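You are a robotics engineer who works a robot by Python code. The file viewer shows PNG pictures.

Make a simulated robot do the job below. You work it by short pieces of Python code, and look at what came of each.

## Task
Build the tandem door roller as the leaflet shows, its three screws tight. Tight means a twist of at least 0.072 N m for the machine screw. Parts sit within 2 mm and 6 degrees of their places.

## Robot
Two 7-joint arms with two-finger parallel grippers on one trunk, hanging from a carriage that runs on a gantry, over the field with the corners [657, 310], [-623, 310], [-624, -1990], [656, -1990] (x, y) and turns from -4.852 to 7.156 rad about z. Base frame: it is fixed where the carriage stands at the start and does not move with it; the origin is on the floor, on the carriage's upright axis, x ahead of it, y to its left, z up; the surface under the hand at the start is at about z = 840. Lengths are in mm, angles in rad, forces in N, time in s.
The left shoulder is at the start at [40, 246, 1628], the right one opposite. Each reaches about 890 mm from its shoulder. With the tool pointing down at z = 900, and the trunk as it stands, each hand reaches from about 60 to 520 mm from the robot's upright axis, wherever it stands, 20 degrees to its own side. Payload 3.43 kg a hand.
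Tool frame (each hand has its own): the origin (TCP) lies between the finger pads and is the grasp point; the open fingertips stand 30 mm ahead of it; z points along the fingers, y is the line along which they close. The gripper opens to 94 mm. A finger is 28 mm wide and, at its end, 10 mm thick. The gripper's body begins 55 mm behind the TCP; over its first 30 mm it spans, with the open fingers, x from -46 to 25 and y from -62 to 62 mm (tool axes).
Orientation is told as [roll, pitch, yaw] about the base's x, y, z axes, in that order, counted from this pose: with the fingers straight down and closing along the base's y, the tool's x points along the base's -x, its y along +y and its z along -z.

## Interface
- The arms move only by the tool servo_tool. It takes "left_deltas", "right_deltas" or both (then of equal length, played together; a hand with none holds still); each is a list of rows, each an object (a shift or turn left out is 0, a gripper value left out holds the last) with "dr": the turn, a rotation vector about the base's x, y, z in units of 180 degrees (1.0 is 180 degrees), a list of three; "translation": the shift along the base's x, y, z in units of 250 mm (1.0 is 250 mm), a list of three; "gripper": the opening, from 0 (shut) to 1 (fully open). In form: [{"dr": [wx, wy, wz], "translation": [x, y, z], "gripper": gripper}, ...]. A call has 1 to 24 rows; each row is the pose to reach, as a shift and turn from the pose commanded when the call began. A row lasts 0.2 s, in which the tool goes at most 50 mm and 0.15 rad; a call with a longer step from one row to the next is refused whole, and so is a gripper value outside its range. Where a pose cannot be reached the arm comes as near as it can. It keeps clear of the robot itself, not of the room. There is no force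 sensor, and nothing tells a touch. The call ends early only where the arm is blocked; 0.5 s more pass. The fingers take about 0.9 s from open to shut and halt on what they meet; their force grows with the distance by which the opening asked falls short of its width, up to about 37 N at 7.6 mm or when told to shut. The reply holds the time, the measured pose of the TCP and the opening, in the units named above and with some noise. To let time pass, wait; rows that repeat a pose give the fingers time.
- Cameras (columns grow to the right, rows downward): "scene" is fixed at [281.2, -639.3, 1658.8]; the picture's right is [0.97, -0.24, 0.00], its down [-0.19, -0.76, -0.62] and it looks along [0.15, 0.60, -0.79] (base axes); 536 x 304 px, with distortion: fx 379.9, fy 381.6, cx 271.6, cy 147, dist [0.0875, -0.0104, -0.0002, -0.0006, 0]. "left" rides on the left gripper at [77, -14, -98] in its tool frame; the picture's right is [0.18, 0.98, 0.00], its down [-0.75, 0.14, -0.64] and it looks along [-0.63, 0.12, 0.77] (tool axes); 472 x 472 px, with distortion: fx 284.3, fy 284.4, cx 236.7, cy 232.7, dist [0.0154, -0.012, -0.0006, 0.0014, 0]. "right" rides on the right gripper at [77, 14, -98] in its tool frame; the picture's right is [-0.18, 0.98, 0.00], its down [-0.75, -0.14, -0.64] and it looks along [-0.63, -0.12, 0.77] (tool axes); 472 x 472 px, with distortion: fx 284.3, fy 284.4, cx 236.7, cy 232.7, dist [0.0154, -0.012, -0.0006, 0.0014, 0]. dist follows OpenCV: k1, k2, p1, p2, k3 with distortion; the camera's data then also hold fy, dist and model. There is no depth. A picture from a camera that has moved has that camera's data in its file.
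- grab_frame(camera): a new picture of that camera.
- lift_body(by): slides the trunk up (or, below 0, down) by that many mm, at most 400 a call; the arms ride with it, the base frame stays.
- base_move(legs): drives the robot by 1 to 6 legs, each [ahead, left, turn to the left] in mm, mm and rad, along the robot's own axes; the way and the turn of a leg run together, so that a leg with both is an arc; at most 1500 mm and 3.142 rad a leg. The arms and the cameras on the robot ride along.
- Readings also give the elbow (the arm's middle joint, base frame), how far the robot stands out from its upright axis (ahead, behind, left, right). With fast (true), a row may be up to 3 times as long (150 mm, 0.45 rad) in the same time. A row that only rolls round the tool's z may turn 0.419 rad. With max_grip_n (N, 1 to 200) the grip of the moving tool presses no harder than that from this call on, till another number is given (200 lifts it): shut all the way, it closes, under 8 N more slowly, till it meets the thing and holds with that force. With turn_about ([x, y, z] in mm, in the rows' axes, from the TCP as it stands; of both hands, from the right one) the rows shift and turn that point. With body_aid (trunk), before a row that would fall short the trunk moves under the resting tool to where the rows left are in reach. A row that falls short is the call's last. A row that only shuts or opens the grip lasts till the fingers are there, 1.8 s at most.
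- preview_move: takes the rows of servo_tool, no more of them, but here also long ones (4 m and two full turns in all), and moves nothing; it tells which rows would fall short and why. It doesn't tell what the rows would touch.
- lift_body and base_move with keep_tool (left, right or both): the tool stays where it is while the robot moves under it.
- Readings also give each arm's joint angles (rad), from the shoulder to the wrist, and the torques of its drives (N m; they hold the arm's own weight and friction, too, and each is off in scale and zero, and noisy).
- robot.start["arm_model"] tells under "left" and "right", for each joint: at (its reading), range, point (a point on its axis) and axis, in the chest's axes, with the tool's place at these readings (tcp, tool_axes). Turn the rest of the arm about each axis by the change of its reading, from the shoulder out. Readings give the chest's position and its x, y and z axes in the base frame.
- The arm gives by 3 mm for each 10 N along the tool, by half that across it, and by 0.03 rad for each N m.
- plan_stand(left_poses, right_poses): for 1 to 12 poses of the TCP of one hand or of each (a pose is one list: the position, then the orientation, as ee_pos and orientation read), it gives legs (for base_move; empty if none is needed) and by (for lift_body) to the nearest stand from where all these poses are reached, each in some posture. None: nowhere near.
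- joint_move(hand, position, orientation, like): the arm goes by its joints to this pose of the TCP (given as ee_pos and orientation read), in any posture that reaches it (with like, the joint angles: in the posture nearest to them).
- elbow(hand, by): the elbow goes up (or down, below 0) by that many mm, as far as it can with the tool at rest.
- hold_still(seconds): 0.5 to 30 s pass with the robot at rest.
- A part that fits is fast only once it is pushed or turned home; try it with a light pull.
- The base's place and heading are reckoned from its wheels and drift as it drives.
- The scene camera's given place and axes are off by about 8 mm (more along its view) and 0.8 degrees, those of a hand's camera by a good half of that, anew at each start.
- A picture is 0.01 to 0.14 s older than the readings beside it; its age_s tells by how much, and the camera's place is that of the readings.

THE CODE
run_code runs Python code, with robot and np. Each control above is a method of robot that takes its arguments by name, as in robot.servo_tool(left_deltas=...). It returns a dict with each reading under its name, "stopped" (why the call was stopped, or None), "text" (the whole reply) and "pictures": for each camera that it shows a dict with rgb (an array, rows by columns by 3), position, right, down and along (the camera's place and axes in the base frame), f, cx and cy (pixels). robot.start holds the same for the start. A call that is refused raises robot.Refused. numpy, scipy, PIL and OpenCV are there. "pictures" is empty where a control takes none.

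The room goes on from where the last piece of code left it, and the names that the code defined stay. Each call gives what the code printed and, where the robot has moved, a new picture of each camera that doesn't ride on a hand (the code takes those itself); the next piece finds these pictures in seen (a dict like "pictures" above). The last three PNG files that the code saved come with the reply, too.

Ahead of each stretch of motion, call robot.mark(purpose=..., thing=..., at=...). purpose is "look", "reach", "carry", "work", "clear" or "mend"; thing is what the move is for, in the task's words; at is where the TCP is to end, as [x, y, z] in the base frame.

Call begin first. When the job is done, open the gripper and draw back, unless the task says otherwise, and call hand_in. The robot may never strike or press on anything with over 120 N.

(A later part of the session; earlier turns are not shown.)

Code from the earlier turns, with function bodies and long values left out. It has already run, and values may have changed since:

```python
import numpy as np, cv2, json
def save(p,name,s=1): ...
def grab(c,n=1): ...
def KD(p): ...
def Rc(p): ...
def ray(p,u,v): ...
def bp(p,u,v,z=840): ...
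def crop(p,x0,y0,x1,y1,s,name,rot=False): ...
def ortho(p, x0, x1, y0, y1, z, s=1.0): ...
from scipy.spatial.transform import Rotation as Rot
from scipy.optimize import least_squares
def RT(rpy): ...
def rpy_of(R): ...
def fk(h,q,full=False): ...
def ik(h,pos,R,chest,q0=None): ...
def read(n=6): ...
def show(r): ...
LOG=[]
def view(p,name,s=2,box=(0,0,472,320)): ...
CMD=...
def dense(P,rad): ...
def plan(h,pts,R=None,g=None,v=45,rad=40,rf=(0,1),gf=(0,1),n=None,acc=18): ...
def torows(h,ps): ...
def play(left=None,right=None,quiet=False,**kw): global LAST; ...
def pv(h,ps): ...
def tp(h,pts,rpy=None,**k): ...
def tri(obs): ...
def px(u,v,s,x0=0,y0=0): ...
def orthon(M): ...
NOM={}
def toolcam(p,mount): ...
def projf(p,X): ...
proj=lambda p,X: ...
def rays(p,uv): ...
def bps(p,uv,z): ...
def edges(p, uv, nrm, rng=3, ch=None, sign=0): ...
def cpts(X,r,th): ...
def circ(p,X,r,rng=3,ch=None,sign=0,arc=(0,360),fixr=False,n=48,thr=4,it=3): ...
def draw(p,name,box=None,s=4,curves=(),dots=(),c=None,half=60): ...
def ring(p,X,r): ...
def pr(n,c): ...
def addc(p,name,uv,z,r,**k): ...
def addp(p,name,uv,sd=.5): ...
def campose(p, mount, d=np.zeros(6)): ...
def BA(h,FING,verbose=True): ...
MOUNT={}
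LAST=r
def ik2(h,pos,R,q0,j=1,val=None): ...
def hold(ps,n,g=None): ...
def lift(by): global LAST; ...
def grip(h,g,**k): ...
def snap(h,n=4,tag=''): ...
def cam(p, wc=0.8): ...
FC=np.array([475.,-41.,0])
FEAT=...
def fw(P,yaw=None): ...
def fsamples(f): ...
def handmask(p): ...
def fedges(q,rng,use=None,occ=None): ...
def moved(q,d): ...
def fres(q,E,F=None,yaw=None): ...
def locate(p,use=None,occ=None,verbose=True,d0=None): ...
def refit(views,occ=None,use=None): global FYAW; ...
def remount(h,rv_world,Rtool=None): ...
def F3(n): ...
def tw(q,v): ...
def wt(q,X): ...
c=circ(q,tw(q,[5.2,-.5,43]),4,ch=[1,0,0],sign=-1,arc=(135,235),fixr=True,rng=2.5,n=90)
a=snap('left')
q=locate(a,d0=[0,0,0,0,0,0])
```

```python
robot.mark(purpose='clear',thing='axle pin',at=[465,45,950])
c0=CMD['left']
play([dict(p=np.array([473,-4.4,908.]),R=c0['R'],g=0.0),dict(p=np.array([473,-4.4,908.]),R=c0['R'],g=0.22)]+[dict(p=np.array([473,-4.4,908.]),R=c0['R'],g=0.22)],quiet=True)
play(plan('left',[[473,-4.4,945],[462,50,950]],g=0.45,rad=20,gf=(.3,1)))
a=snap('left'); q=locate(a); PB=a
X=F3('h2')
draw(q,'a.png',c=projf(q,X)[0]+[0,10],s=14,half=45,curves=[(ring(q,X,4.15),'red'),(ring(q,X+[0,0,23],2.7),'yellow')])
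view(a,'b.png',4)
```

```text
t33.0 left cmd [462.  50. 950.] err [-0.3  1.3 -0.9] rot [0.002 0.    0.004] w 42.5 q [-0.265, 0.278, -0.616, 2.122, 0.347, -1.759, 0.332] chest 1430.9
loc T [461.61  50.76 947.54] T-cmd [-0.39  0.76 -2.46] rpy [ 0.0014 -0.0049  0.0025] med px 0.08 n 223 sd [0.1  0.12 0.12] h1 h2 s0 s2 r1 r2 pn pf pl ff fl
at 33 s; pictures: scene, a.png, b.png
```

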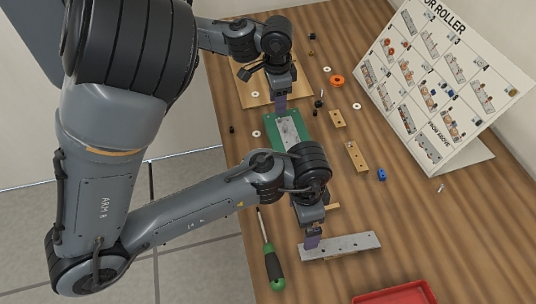

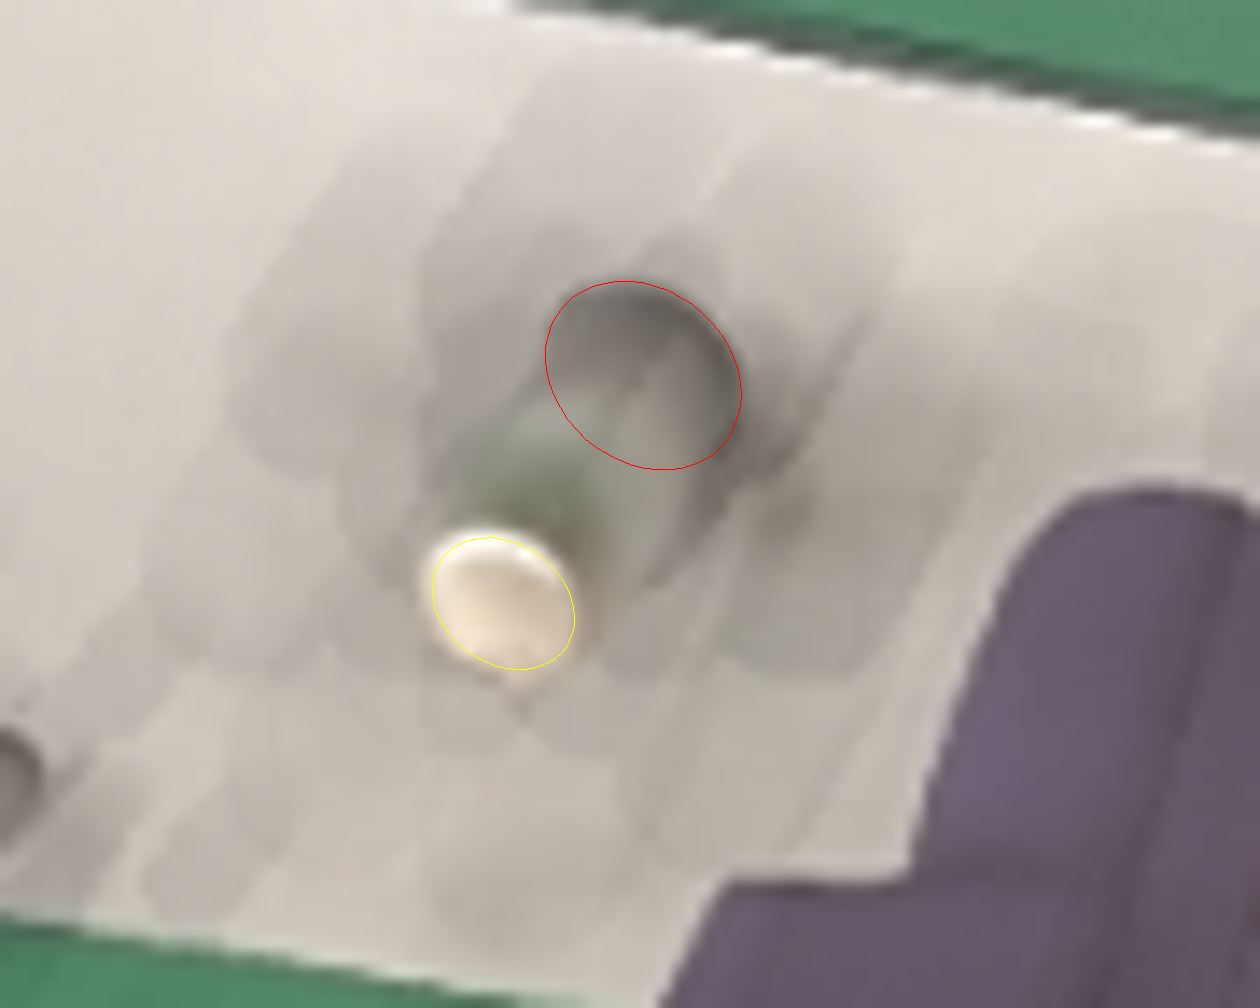

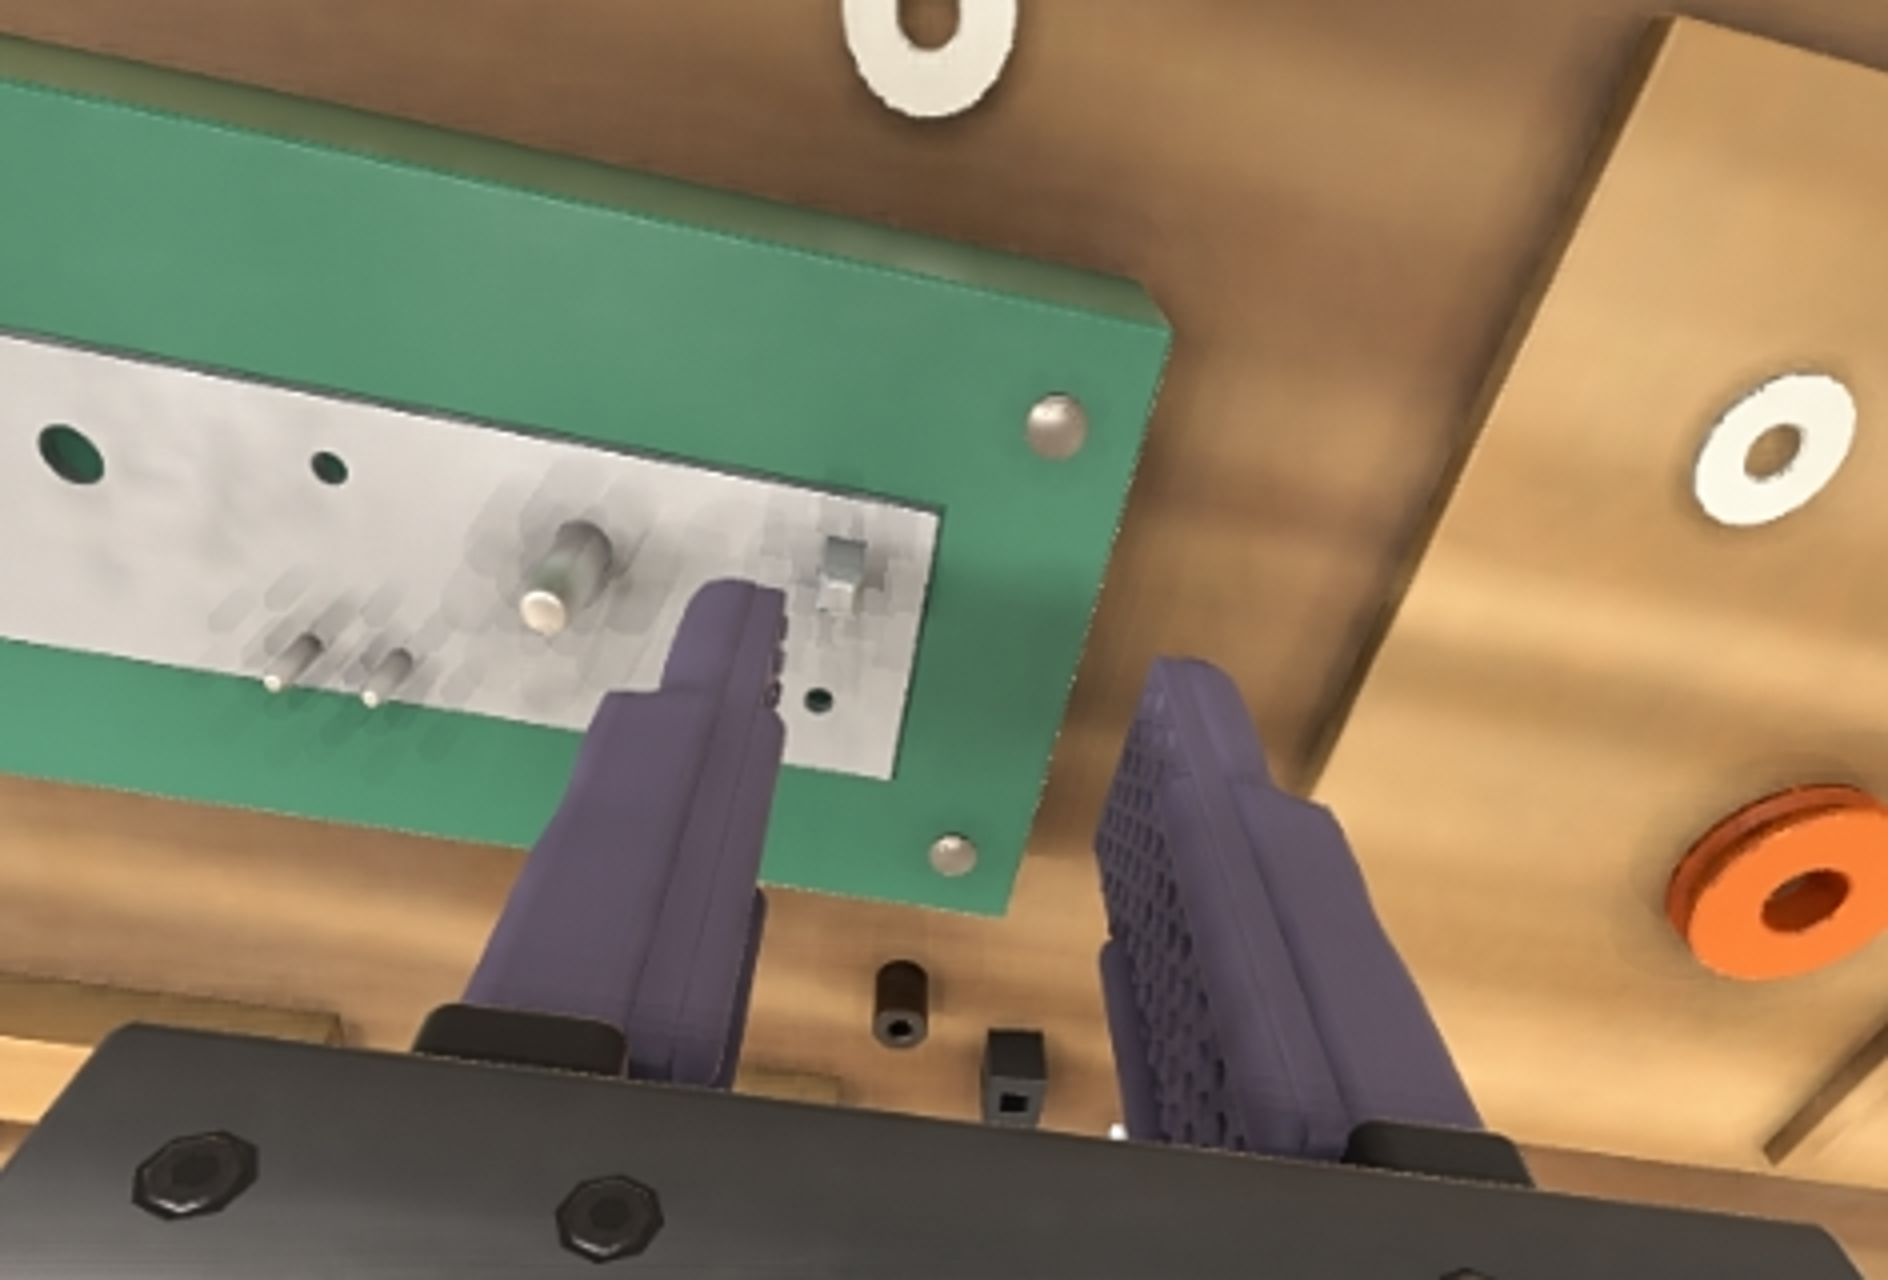

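```python
FIX=['r1','r2','r3','r4','ff','fl','fr']; PLT=['h1','s0','s1','s2','pn','pf','pl','pr']
for p in LOG[14:]:
    print(p['id'],'cmd',p['cmd'].round(1),'tcp-cmd',(p['tcp']-p['cmd']).round(1),'campos-cmd',(2*campose(p,MOUNT['left'])['T']-p['tcp']-p['cmd']).round(1))
    d0=[0,0,(p['tcp']-p['cmd'])[2]*.7,0,0,0]
    qa=locate(p,use=FIX,d0=d0,verbose=False); qb=locate(p,use=PLT,d0=d0,verbose=False)
    print('    fix',(qa['T']-p['cmd']).round(2),rpy_of(qa['RT']).round(4),' plate',(qb['T']-p['cmd']).round(2),rpy_of(qb['RT']).round(4),' s0 via fix',circ(qa,F3('s0'),2.38)['X'].round(2),circ(qa,F3('h1'),4.18)['X'].round(2))
```

```text
14 cmd [471.7  -4.6 925. ] tcp-cmd [-1.2  0.3 -0.3] campos-cmd [-1.4 -1.1 -0.5]
    fix [-0.93 -0.49 -0.53] [ 0.0019 -0.0012  0.0039]  plate [-0.89 -0.35 -0.53] [0.0006 0.0002 0.0037]  s0 via fix [462.39 -40.77 872.  ] [467.39 -76.79 872.  ]
15 cmd [472.9  -4.5 914.5] tcp-cmd [-0.2  0.6  0.1] campos-cmd [ 0.5  0.2 -0.5]
    fix [ 0.16 -0.4  -0.59] [ 0.0027 -0.0006  0.0038]  plate [-0.12 -0.32 -0.53] [ 0.0011 -0.0004  0.0048]  s0 via fix [462.58 -40.68 872.  ] [467.51 -76.72 872.  ]
16 cmd [472.6  -4.4 910.5] tcp-cmd [-0.7  1.   1.7] campos-cmd [0.4 1.  1. ]
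    fix [ 0.15 -0.36  0.61] [0.0025 0.0005 0.0049]  plate [-0.29 -0.28  0.7 ] [ 0.0008 -0.0005  0.0045]  s0 via fix [462.72 -40.72 872.  ] [467.7  -76.72 872.  ]
17 cmd [472.5  -4.4 905.5] tcp-cmd [0.6 0.6 5.2] campos-cmd [ 0.6 -0.6  6.5]
    fix [ 0.62 -0.39  4.63] [0.0025 0.0041 0.0038]  plate [ 0.27 -0.26  4.63] [0.0011 0.0037 0.0036]  s0 via fix [462.67 -40.77 872.  ] [467.65 -76.82 872.  ]
18 cmd [472.5  -4.4 902. ] tcp-cmd [0.9 0.7 7.1] campos-cmd [ 0.5 -0.2  6.3]
    fix [ 1.12 -0.41  5.58] [0.0022 0.0029 0.0038]  plate [ 0.78 -0.25  5.58] [0.001  0.003  0.0041]  s0 via fix [462.68 -40.76 872.  ] [467.63 -76.86 872.  ]
19 cmd [473.   -4.4 909.8] tcp-cmd [ 0.4  0.6 -0.6] campos-cmd [ 0.  -0.3 -1.3]
    fix [ 0.57 -0.4  -2.3 ] [0.0027 0.0013 0.0038]  plate [ 0.23 -0.31 -2.27] [0.0022 0.0013 0.0045]  s0 via fix [462.67 -40.73 872.  ] [467.62 -76.84 872.  ]
20 cmd [462.  50. 950.] tcp-cmd [-0.3  1.3 -0.9] campos-cmd [ 0.1  0.8 -1.5]
    fix [ 0.16  0.68 -2.47] [ 0.0023 -0.0009  0.0034]  plate [-0.1   0.72 -2.27] [0.0022 0.0009 0.0035]  s0 via fix [462.66 -40.64 872.  ] [467.64 -76.67 872.  ]
at 33 s; pictures: none, as the robot has not moved
```

```python
for n in PLT+['h2']:
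    if FEAT[n][0] in 'cx': FEAT[n][1]+=0.27
def locate(p,use=None,occ=None,verbose=True,d0=None,skip=()):
    global FSH
    q0=cam(p); q0['mask']=handmask(p); d=np.zeros(9)
    if d0 is not None: d[:6]=d0
    elif 'cmd' in p: d[:3]=(p['tcp']-p['cmd'])*.7
    use=[n for n in (use or FEAT) if n not in skip and n not in SKIP]
    def res(d,E):
        q=moved(q0,d[:6]); o=[]
        for n,i,e,nr in E:
            P=fw(fsamples(FEAT[n])[0][i])
            if n in FIX: P=P+np.c_[d[6]-d[8]*(P[:,1]-FC[1]),d[7]+d[8]*(P[:,0]-FC[0]),0*P[:,0]]
            o.append(np.sum((projf(q,P)-e)*nr,1)*(.5 if n[0]=='r' else 1))
        return np.concatenate(o)
    PR=np.r_[1.5,1.5,2,.002,.002,.003,.1,.1,.001]
    for rng in (5,3,1.5):
        E=fedges(moved(q0,d[:6]),rng,use,occ)
        so=least_squares(lambda d:np.r_[soft(res(d,E)/.25,max(1,rng-1)),d/PR],d,x_scale=PR); d=so.x
    q=moved(q0,d[:6]); q['E']=E; q['d']=d; sd=np.sqrt(np.diag(np.linalg.inv(so.jac.T@so.jac)))
    if verbose: print('loc T',q['T'].round(2),'T-cmd',(q['T']-p.get('cmd',q0['T'])).round(2),'rpy',rpy_of(q['RT']).round(4),'med',round(np.median(np.abs(res(d,E))),2),'n',len(so.fun)-9,'sd',sd[:3].round(2),'nest',d[6:8].round(2),''.join(n+' ' for n,*_ in E))
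    return q
def soft(r,c): return np.sign(r)*c*np.sqrt(np.log1p((r/c)**2))
SKIP={'h2'}
q=locate(PB)
P3,P5=LOG[3],LOG[5]
print('pinB top',bp(P3,*px(204,159,3),868),bp(LOG[1],*px(262,57,2),868))
pl=plan('left',[[430,182,925]],g=0.45)
prr=plan('right',[[470,-235,945],[505,-188,935]],g=0.6)
print(pv('left',pl),pv('right',prr))
robot.mark(purpose='reach',thing='axle pin',at=[505,-188,935])
play(pl,prr)
a=snap('left'); b=snap('right'); view(a,'a.png',3); view(b,'b.png',4)
```

```text
loc T [462.14  50.73 947.66] T-cmd [ 0.14  0.73 -2.34] rpy [0.0019 0.0001 0.0034] med 0.07 n 210 sd [0.1  0.1  0.13] nest [-0.02  0.04] h1 s0 s2 r1 r2 pn pf pl ff fl 
pinB top [ 501.36635747 -188.63073148  868.        ] [ 501.87401833 -187.63049623  868.        ]
every row is in reach every row is in reach
t35.2 left cmd [430. 182. 925.] err [ 0.5 -0.9 -0.4] rot [0.002 0.    0.004] w 42.5 q [-0.571, 0.098, -0.115, 2.19, 0.384, -1.618, -0.223] chest 1430.9
t35.2 right cmd [ 505. -188.  935.] err [ 2.  -0.7  0.9] rot [ 0.001 -0.001  0.002] w 56.3 q [-0.197, 0.159, -0.51, 1.99, 0.243, -1.742, 0.284] chest 1430.9
at 35 s; pictures: scene, a.png, b.png
```

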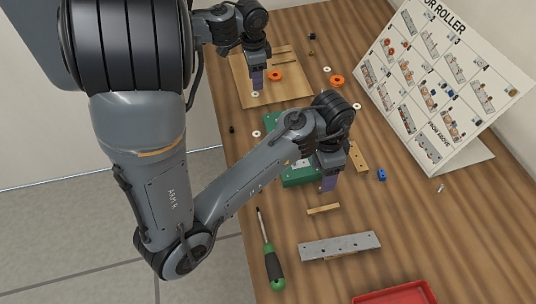

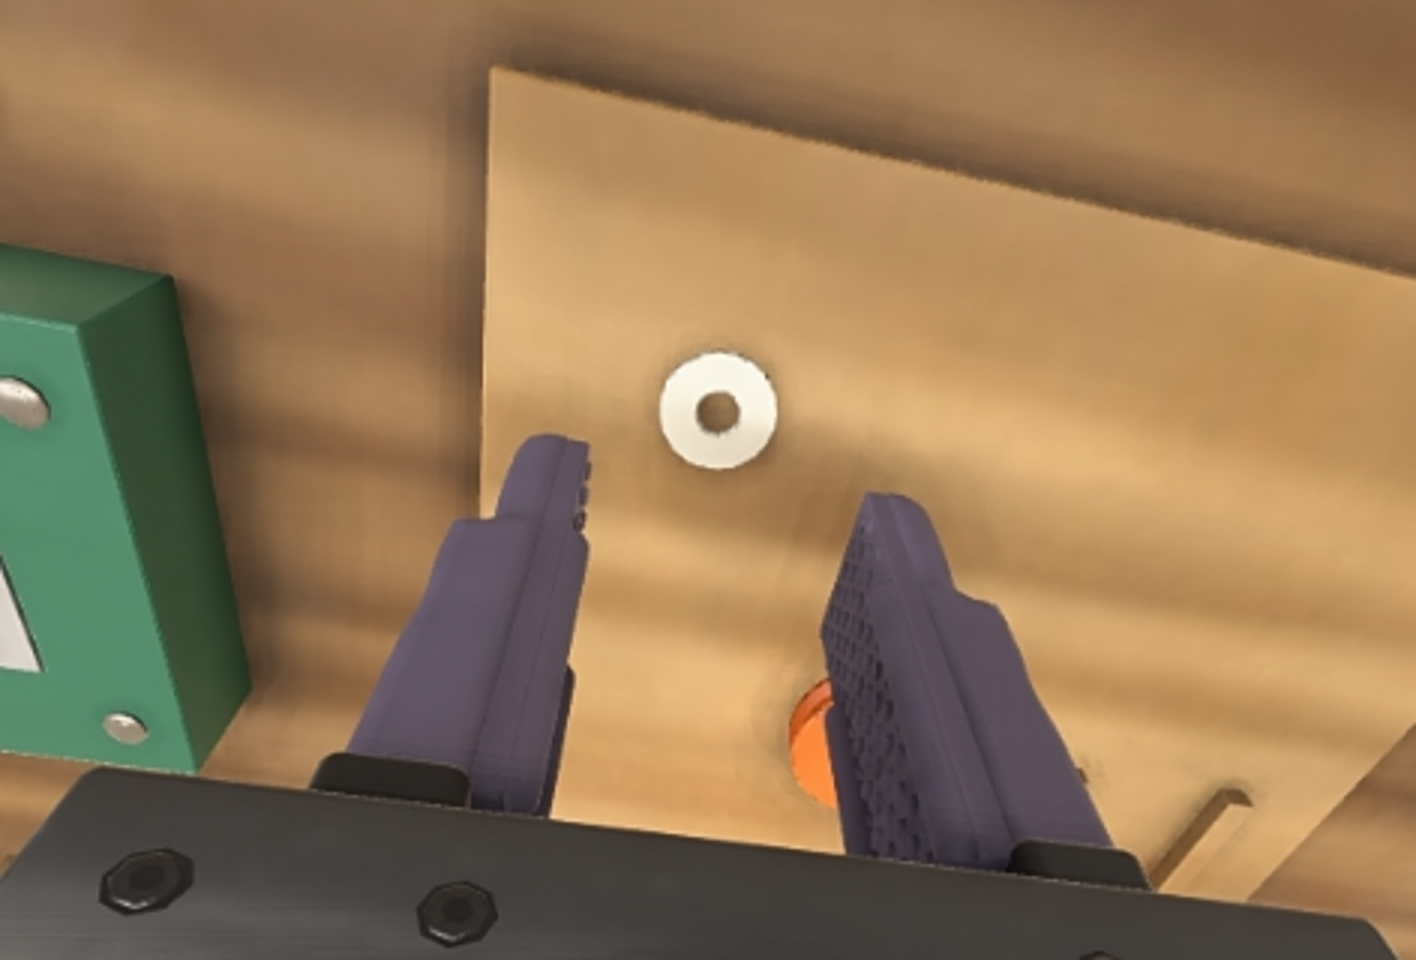

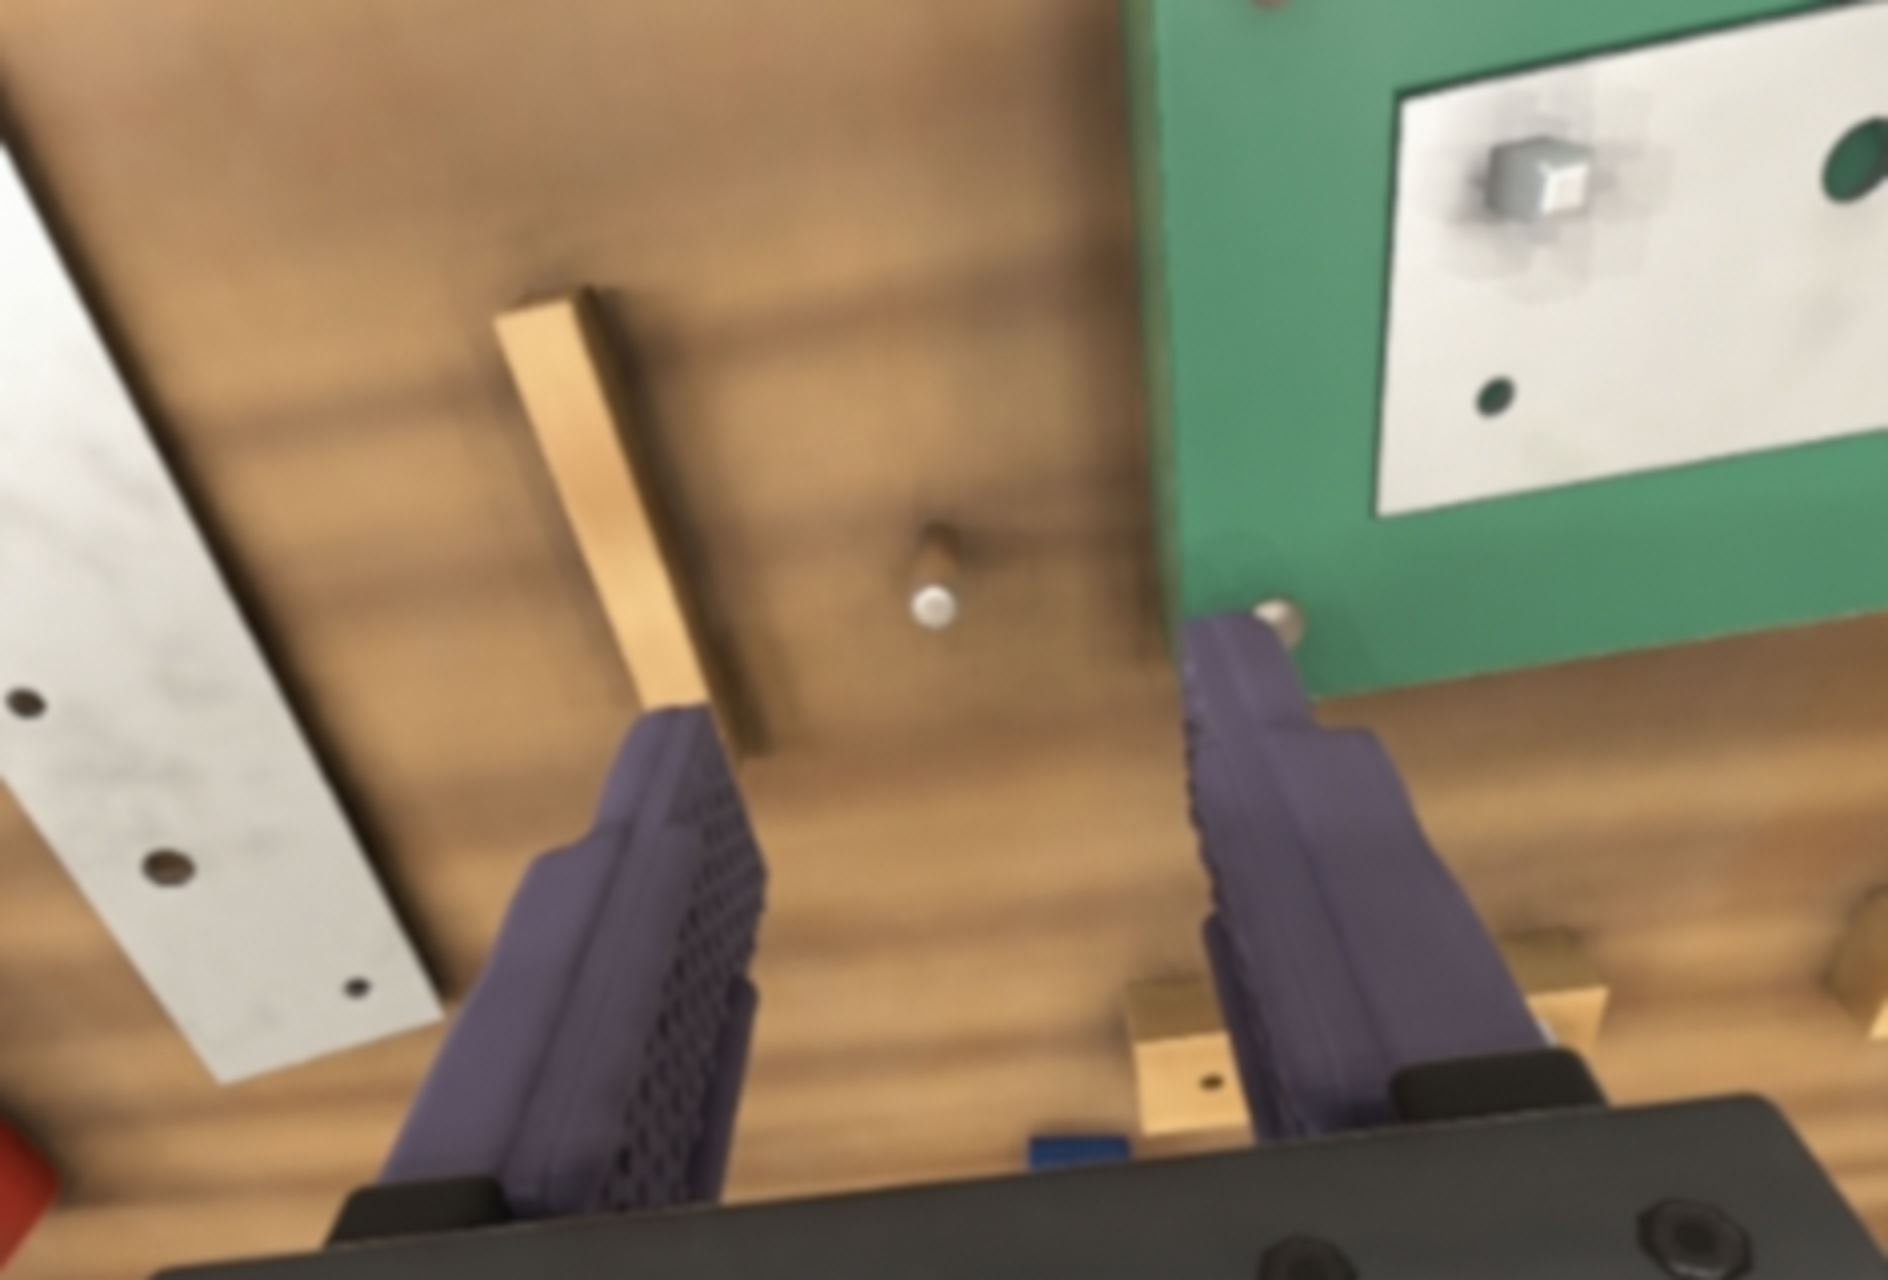

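```python
PR1=LOG[-1]
CMD['right']['p']=CMD['right']['p']+[1.7,0,0.3]; PR1['cmd']=CMD['right']['p'].copy()
FINGR=[(93.9,1,-1,px(424,545,3)),(93.9,-1,-1,px(481,668,3)),(93.9,1,1,px(1009,446,3)),(93.9,-1,1,px(1004,592,3)),(56.3,1,-1,px(708,705,4)),(56.3,-1,-1,px(769,877,4)),(56.3,1,1,px(1183,621,4))]
def fitmount(h,F,m0,rot=False):
    def mk(x): return (m0[0]+x[:3],Rot.from_rotvec(x[3:]).as_matrix()@m0[1])
    def f(x):
        tc=toolcam([p for p in LOG if p['cam']==h][0],mk(x))
        return np.r_[np.concatenate([(projf(tc,np.array([sx*13.74,sy*(w/2+.65),30]))[0]-uv)/.4 for w,sx,sy,uv in F]),x[:3]/10,x[3:]/(.008 if rot else 1e-6)]
    so=least_squares(f,np.zeros(6),x_scale=[1,1,1,.01,.01,.01]); print('res',(so.fun[:-6]*.4).round(1),so.x.round(4)); return mk(so.x)
MOUNT['right']=fitmount('right',FINGR,NOM['right']); print(MOUNT['right'][0])
ims=[]
for p in (P3,PR1):
    q=cam(p); cv=[]
    for n,f in FEAT.items(): cv.append((projf(q,fw(fsamples(f)[0])),'red'))
    draw(q,'a.png' if p is P3 else 'b.png',curves=cv,s=4)
```

```text
res [-0.2  0.   0.3  1.5  0.1 -0.8 -0.3  0.3  0.2 -0.7  0.7  0.1 -0.7 -0.1] [-1.1086 -1.2418  0.7452  0.     -0.     -0.    ]
[ 75.49286402  12.79209577 -95.55200414]
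at 35 s; pictures: a.png, b.png
```

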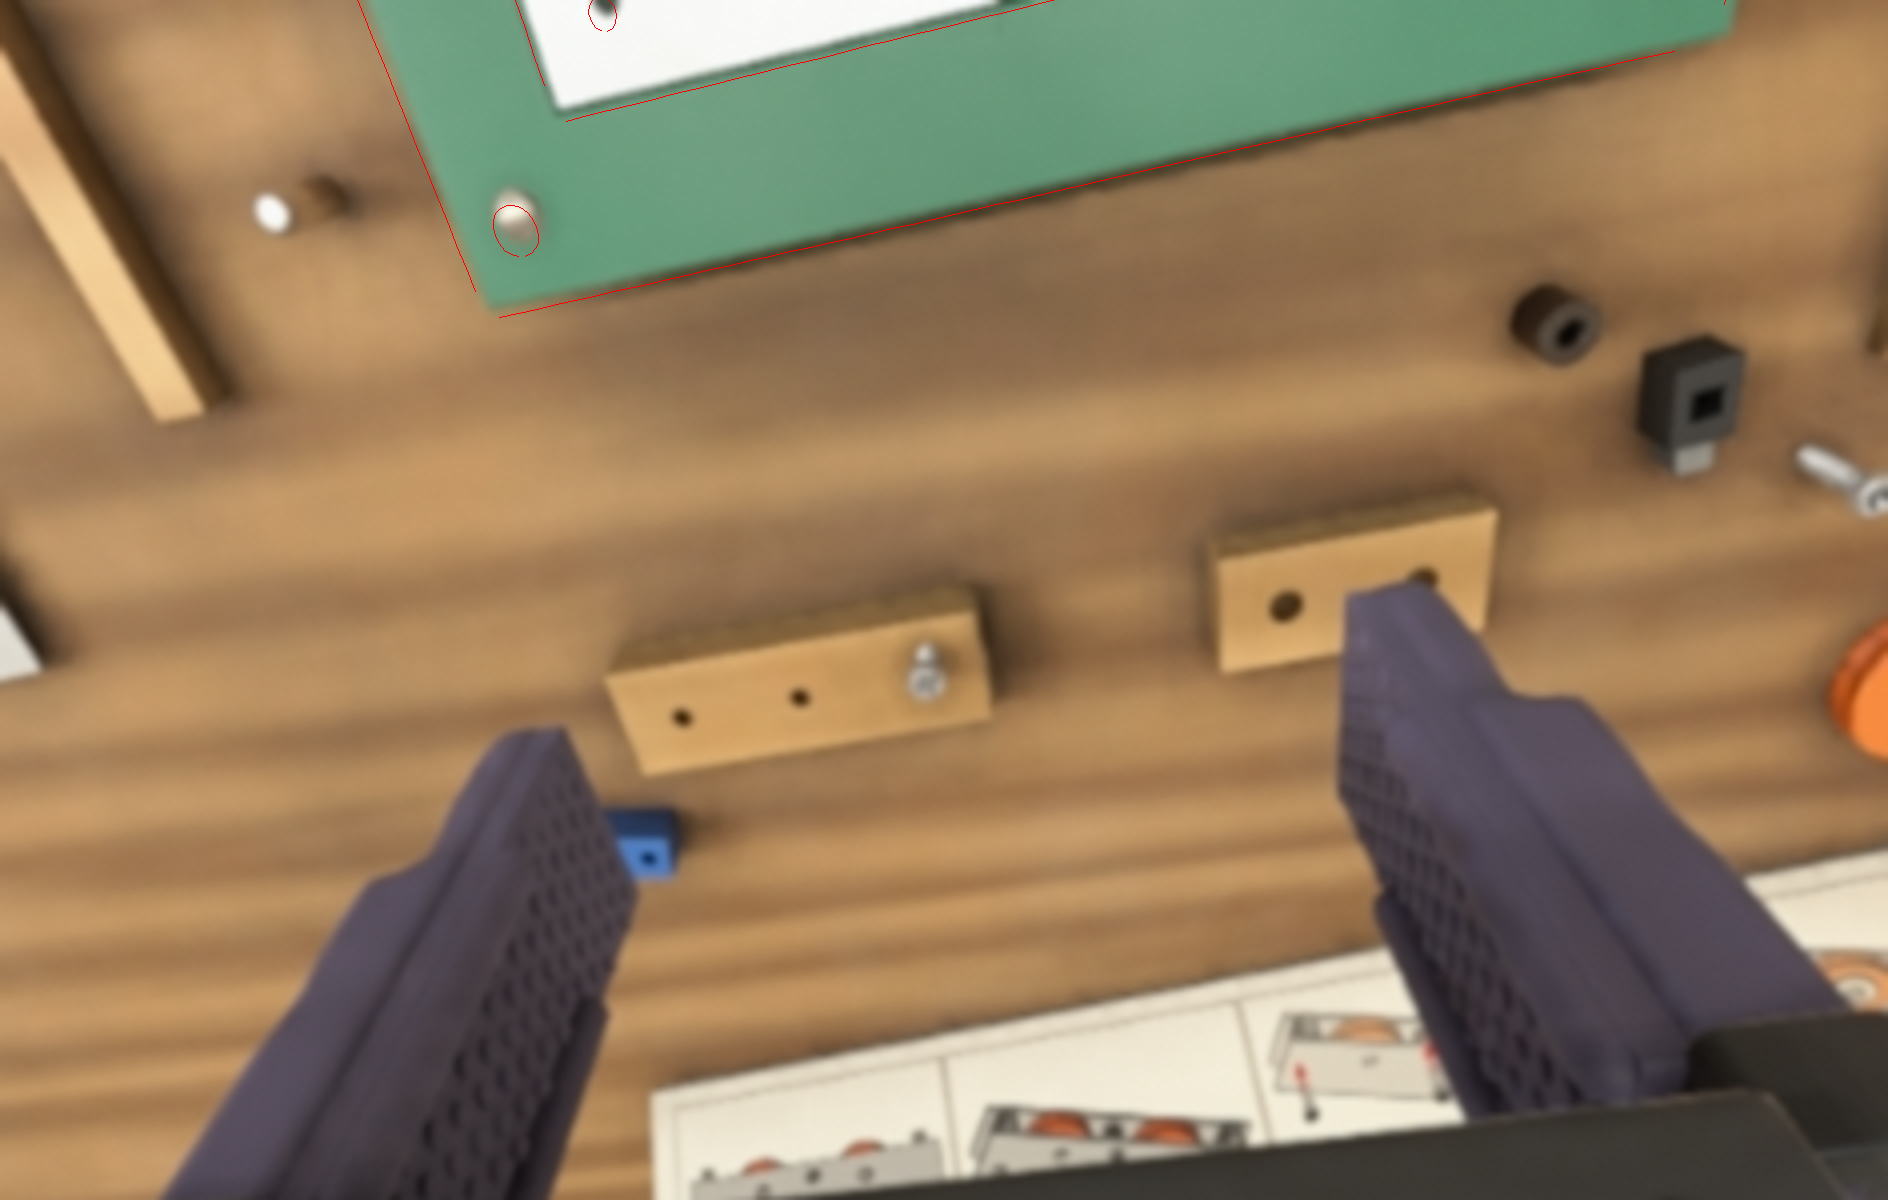

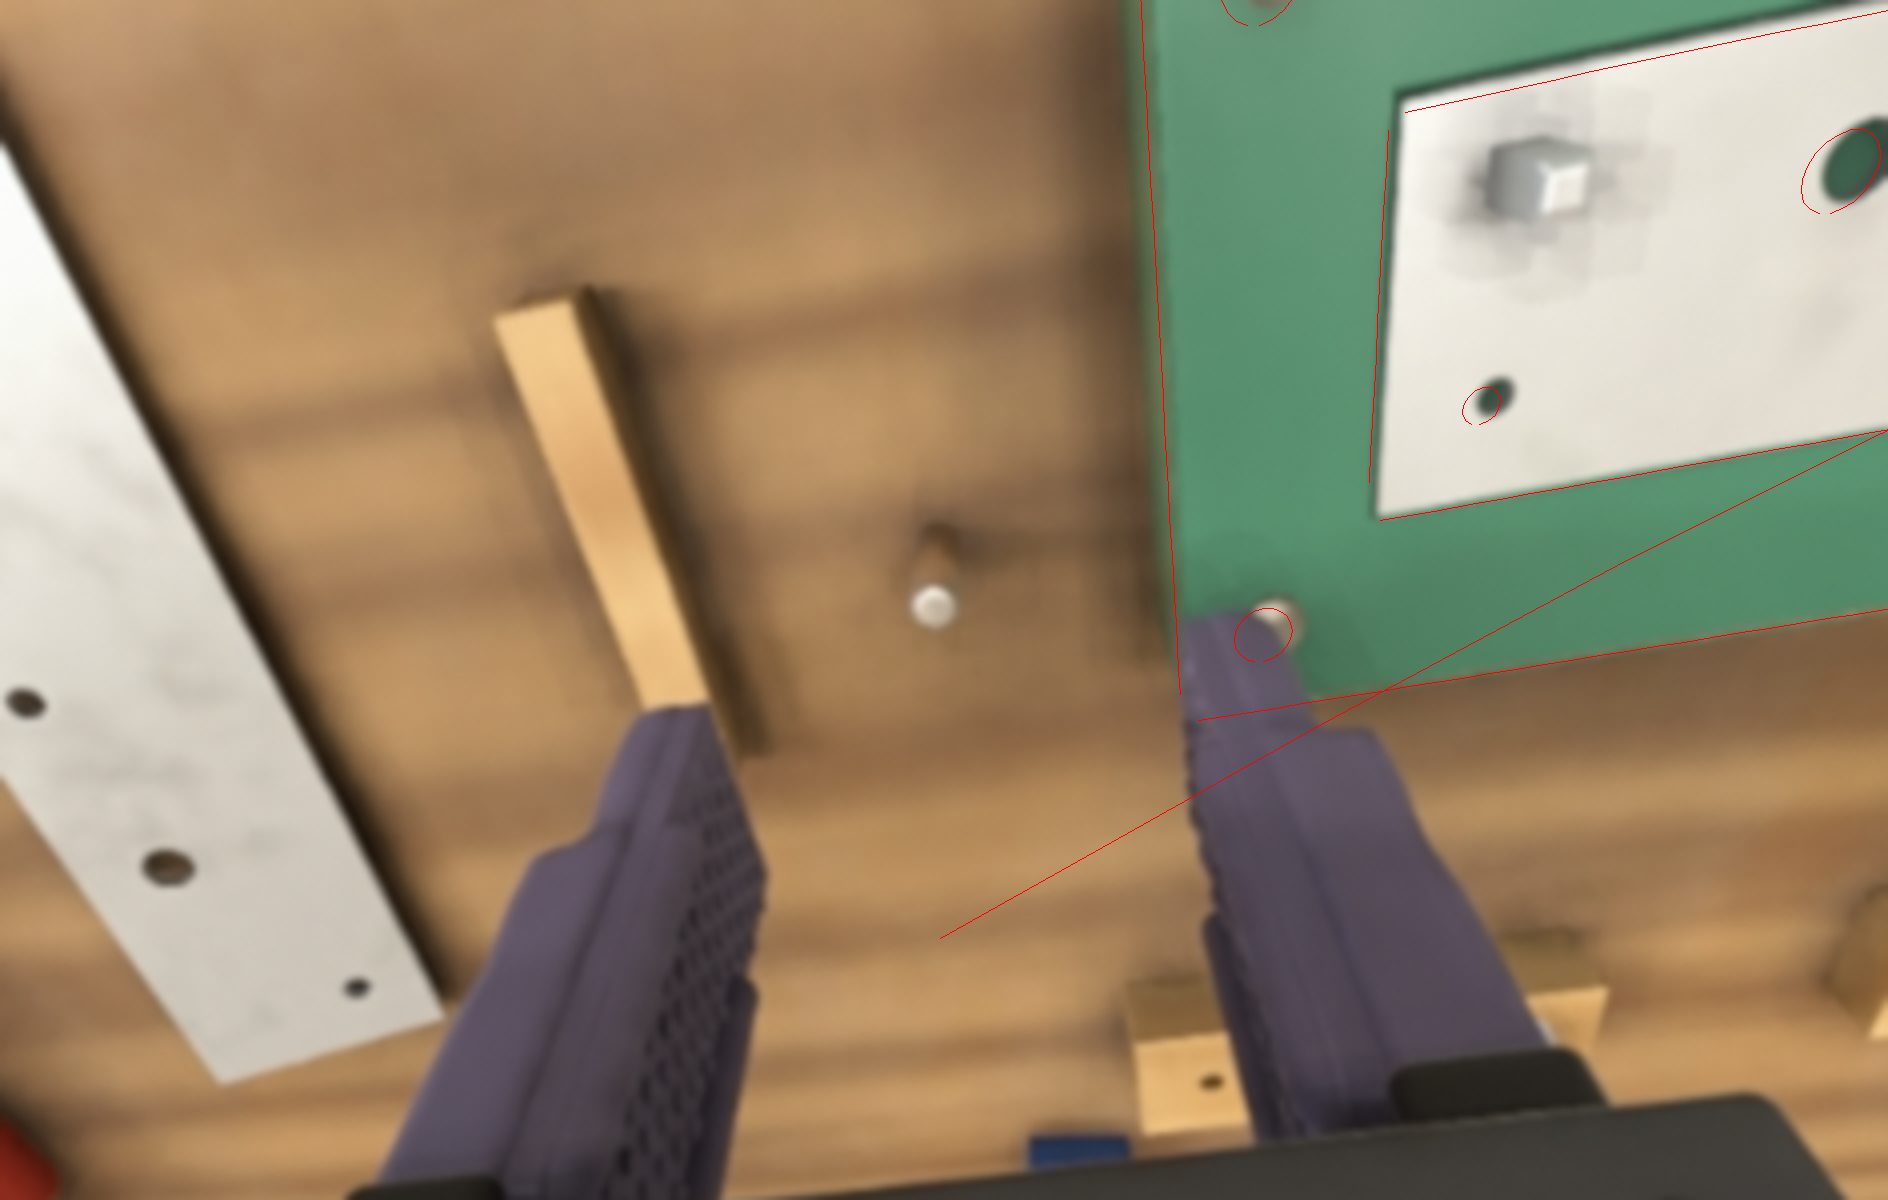

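```python
def projf(p,X):
    Xc=(np.atleast_2d(X)-p['position'])@Rc(p)
    x=Xc[:,0]/Xc[:,2]; y=Xc[:,1]/Xc[:,2]; r2=np.minimum(x*x+y*y,2.0); k1,k2,p1,p2,k3=p['dist']; c=1+k1*r2+k2*r2*r2
    return np.c_[p['f']*(x*c+2*p1*x*y+p2*(r2+2*x*x))+p['cx'],p['fy']*(y*c+p1*(r2+2*y*y)+2*p2*x*y)+p['cy']]
def freeloc(p,d0=np.zeros(6),pri=(3,3,3,.01,.01,.01),use=None,occ=None):
    q0=cam(p); q0['mask']=handmask(p); d=np.array(d0,float); PR=np.array(pri); use=use or [n for n in FEAT if n not in SKIP]
    for rng in (5,3,2,1.5):
        E=fedges(moved(q0,d),rng,use,occ)
        so=least_squares(lambda d:np.r_[soft(fres(moved(q0,d),E)/.25,max(1,rng-1)),d/PR],d,x_scale=PR); d=so.x
    sd=np.sqrt(np.diag(np.linalg.inv(so.jac.T@so.jac))); q=moved(q0,d); q['E']=E; q['d']=d
    print(p['id'],'d',d.round(4),'sd',sd.round(4),'med',np.median(np.abs(fres(q,E))).round(2),len(so.fun)); return q
qa=freeloc(PR1,[1,-1,0,0,0,0]); qb=freeloc(P3,[1.5,-1,0,0,0,0])
draw(qa,'a.png',dots=[(e,'red') for n,i,e,nr in qa['E']])
print('pinB',tri([(qa,*px(934,607,4)),(qb,*px(272,213,4))]), bp(qa,*px(934,607,4),867.5), 'foot',bp(qa,*px(939,543,4),842))
```

```text
22 d [ 1.2083 -0.3538 -1.1051 -0.0063 -0.0053  0.0017] sd [0.1672 0.1352 0.3403 0.003  0.0026 0.0013] med 0.09 95
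3 d [ 1.5601e+00 -2.2088e+00 -5.6138e+00 -4.7000e-03 -1.9000e-03  3.7000e-03] sd [1.0632e+00 1.2445e+00 5.0870e-01 7.3000e-03 7.1000e-03 1.0000e-03] med 0.11 110
pinB (array([ 504.88081645, -191.81367502,  864.34916526]), [0.2, 0.2]) [ 503.61925663 -191.61223774  867.5       ] foot [ 504.03997957 -191.20585247  842.        ]
at 35 s; pictures: a.png
```

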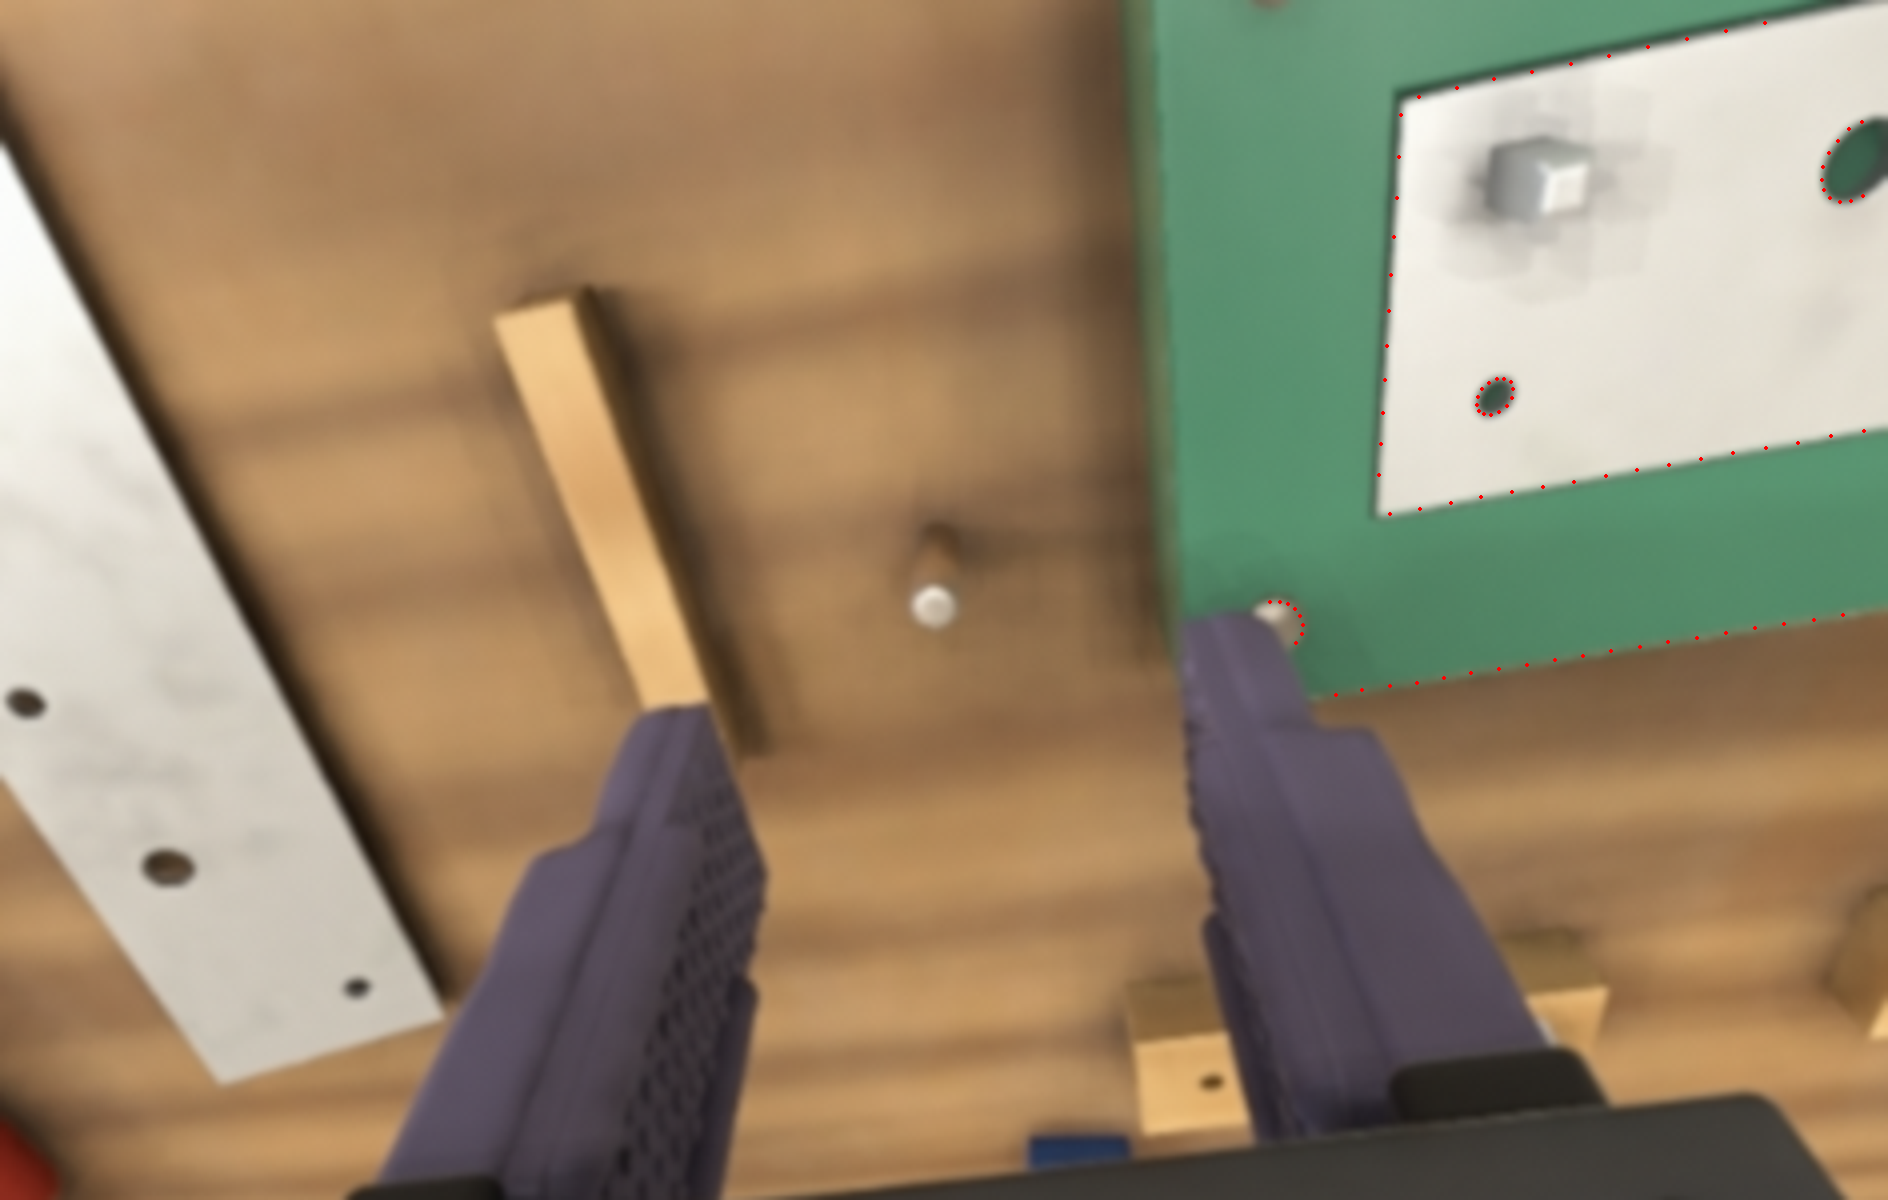

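```python
remount('right',[-0.005,-0.004,0.0015]); qa=freeloc(PR1,[1,-.3,-1,0,0,0],pri=(3,3,3,.002,.002,.002))
dd=qa['T']-PR1['cmd']; print(dd); CMD['right']['p']=CMD['right']['p']+dd; PR1['cmd']=CMD['right']['p'].copy()
PLW=LOG[21]; ql=locate(PLW,d0=[0,0,0,0,0,0])
def zon(q,uv,xy):
    d=ray(q,*uv); o=q['position']; t=((np.array(xy)-o[:2])@d[:2])/(d[:2]@d[:2]); return o+t*d
top=bp(ql,*px(76,326,3),871.27); print('top corner',top,'bottom',zon(ql,px(172,276,3),top[:2]))
pinB=bp(qa,*px(934,607,4),867.7); print(pinB)
ps=plan('right',[[pinB[0]+5,pinB[1],915],[pinB[0]+5,pinB[1],884]],g=0.22,v=18,rad=10,gf=(0,.5))
t=pv('right',ps); print(t)
if t=='every row is in reach':
    robot.mark(purpose='reach',thing='axle pin',at=[pinB[0]+5,pinB[1],884])
    play(None,ps); b=snap('right'); q=locate(b)
    draw(q,'a.png',c=projf(q,pinB)[0]-[0,10],s=12,half=45,curves=[(ring(q,pinB,2.7),'red'),(ring(q,pinB-[0,0,25.7],4),'red')]); view(b,'b.png',3)
```

```text
22 d [ 1.3781e+00 -5.4700e-01 -1.1544e+00 -7.0000e-04 -7.0000e-04  3.0000e-04] sd [0.1238 0.093  0.1966 0.0016 0.0016 0.001 ] med 0.08 95
[ 1.37181241 -0.76015353 -1.16771651]
loc T [429.86 182.29 924.26] T-cmd [-0.14  0.29 -0.74] rpy [0.0016 0.0013 0.0046] med 0.07 n 35 sd [0.39 0.36 0.51] nest [ 0.   -0.05] r1 r2 pl 
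top corner [422.2465616  74.0726428 871.27     ] bottom [422.48275524  74.22946305 838.45715245]
[ 503.51501653 -191.58959617  867.7       ]
every row is in reach
t36.3 right cmd [ 508.5 -191.6  884. ] err [-3.8  0.1 -1.2] rot [-0.001 -0.001  0.002] w 20.2 q [-0.227, 0.126, -0.476, 1.857, 0.237, -1.599, 0.248] chest 1430.9
loc T [ 505.72 -191.77  883.63] T-cmd [-2.8  -0.19 -0.37] rpy [-0.0017  0.0013  0.0012] med 0.11 n 77 sd [0.11 0.07 0.16] nest [-0.04  0.16] s1 r3 r4 pn pf pr ff
at 36 s; pictures: scene, a.png, b.png
```

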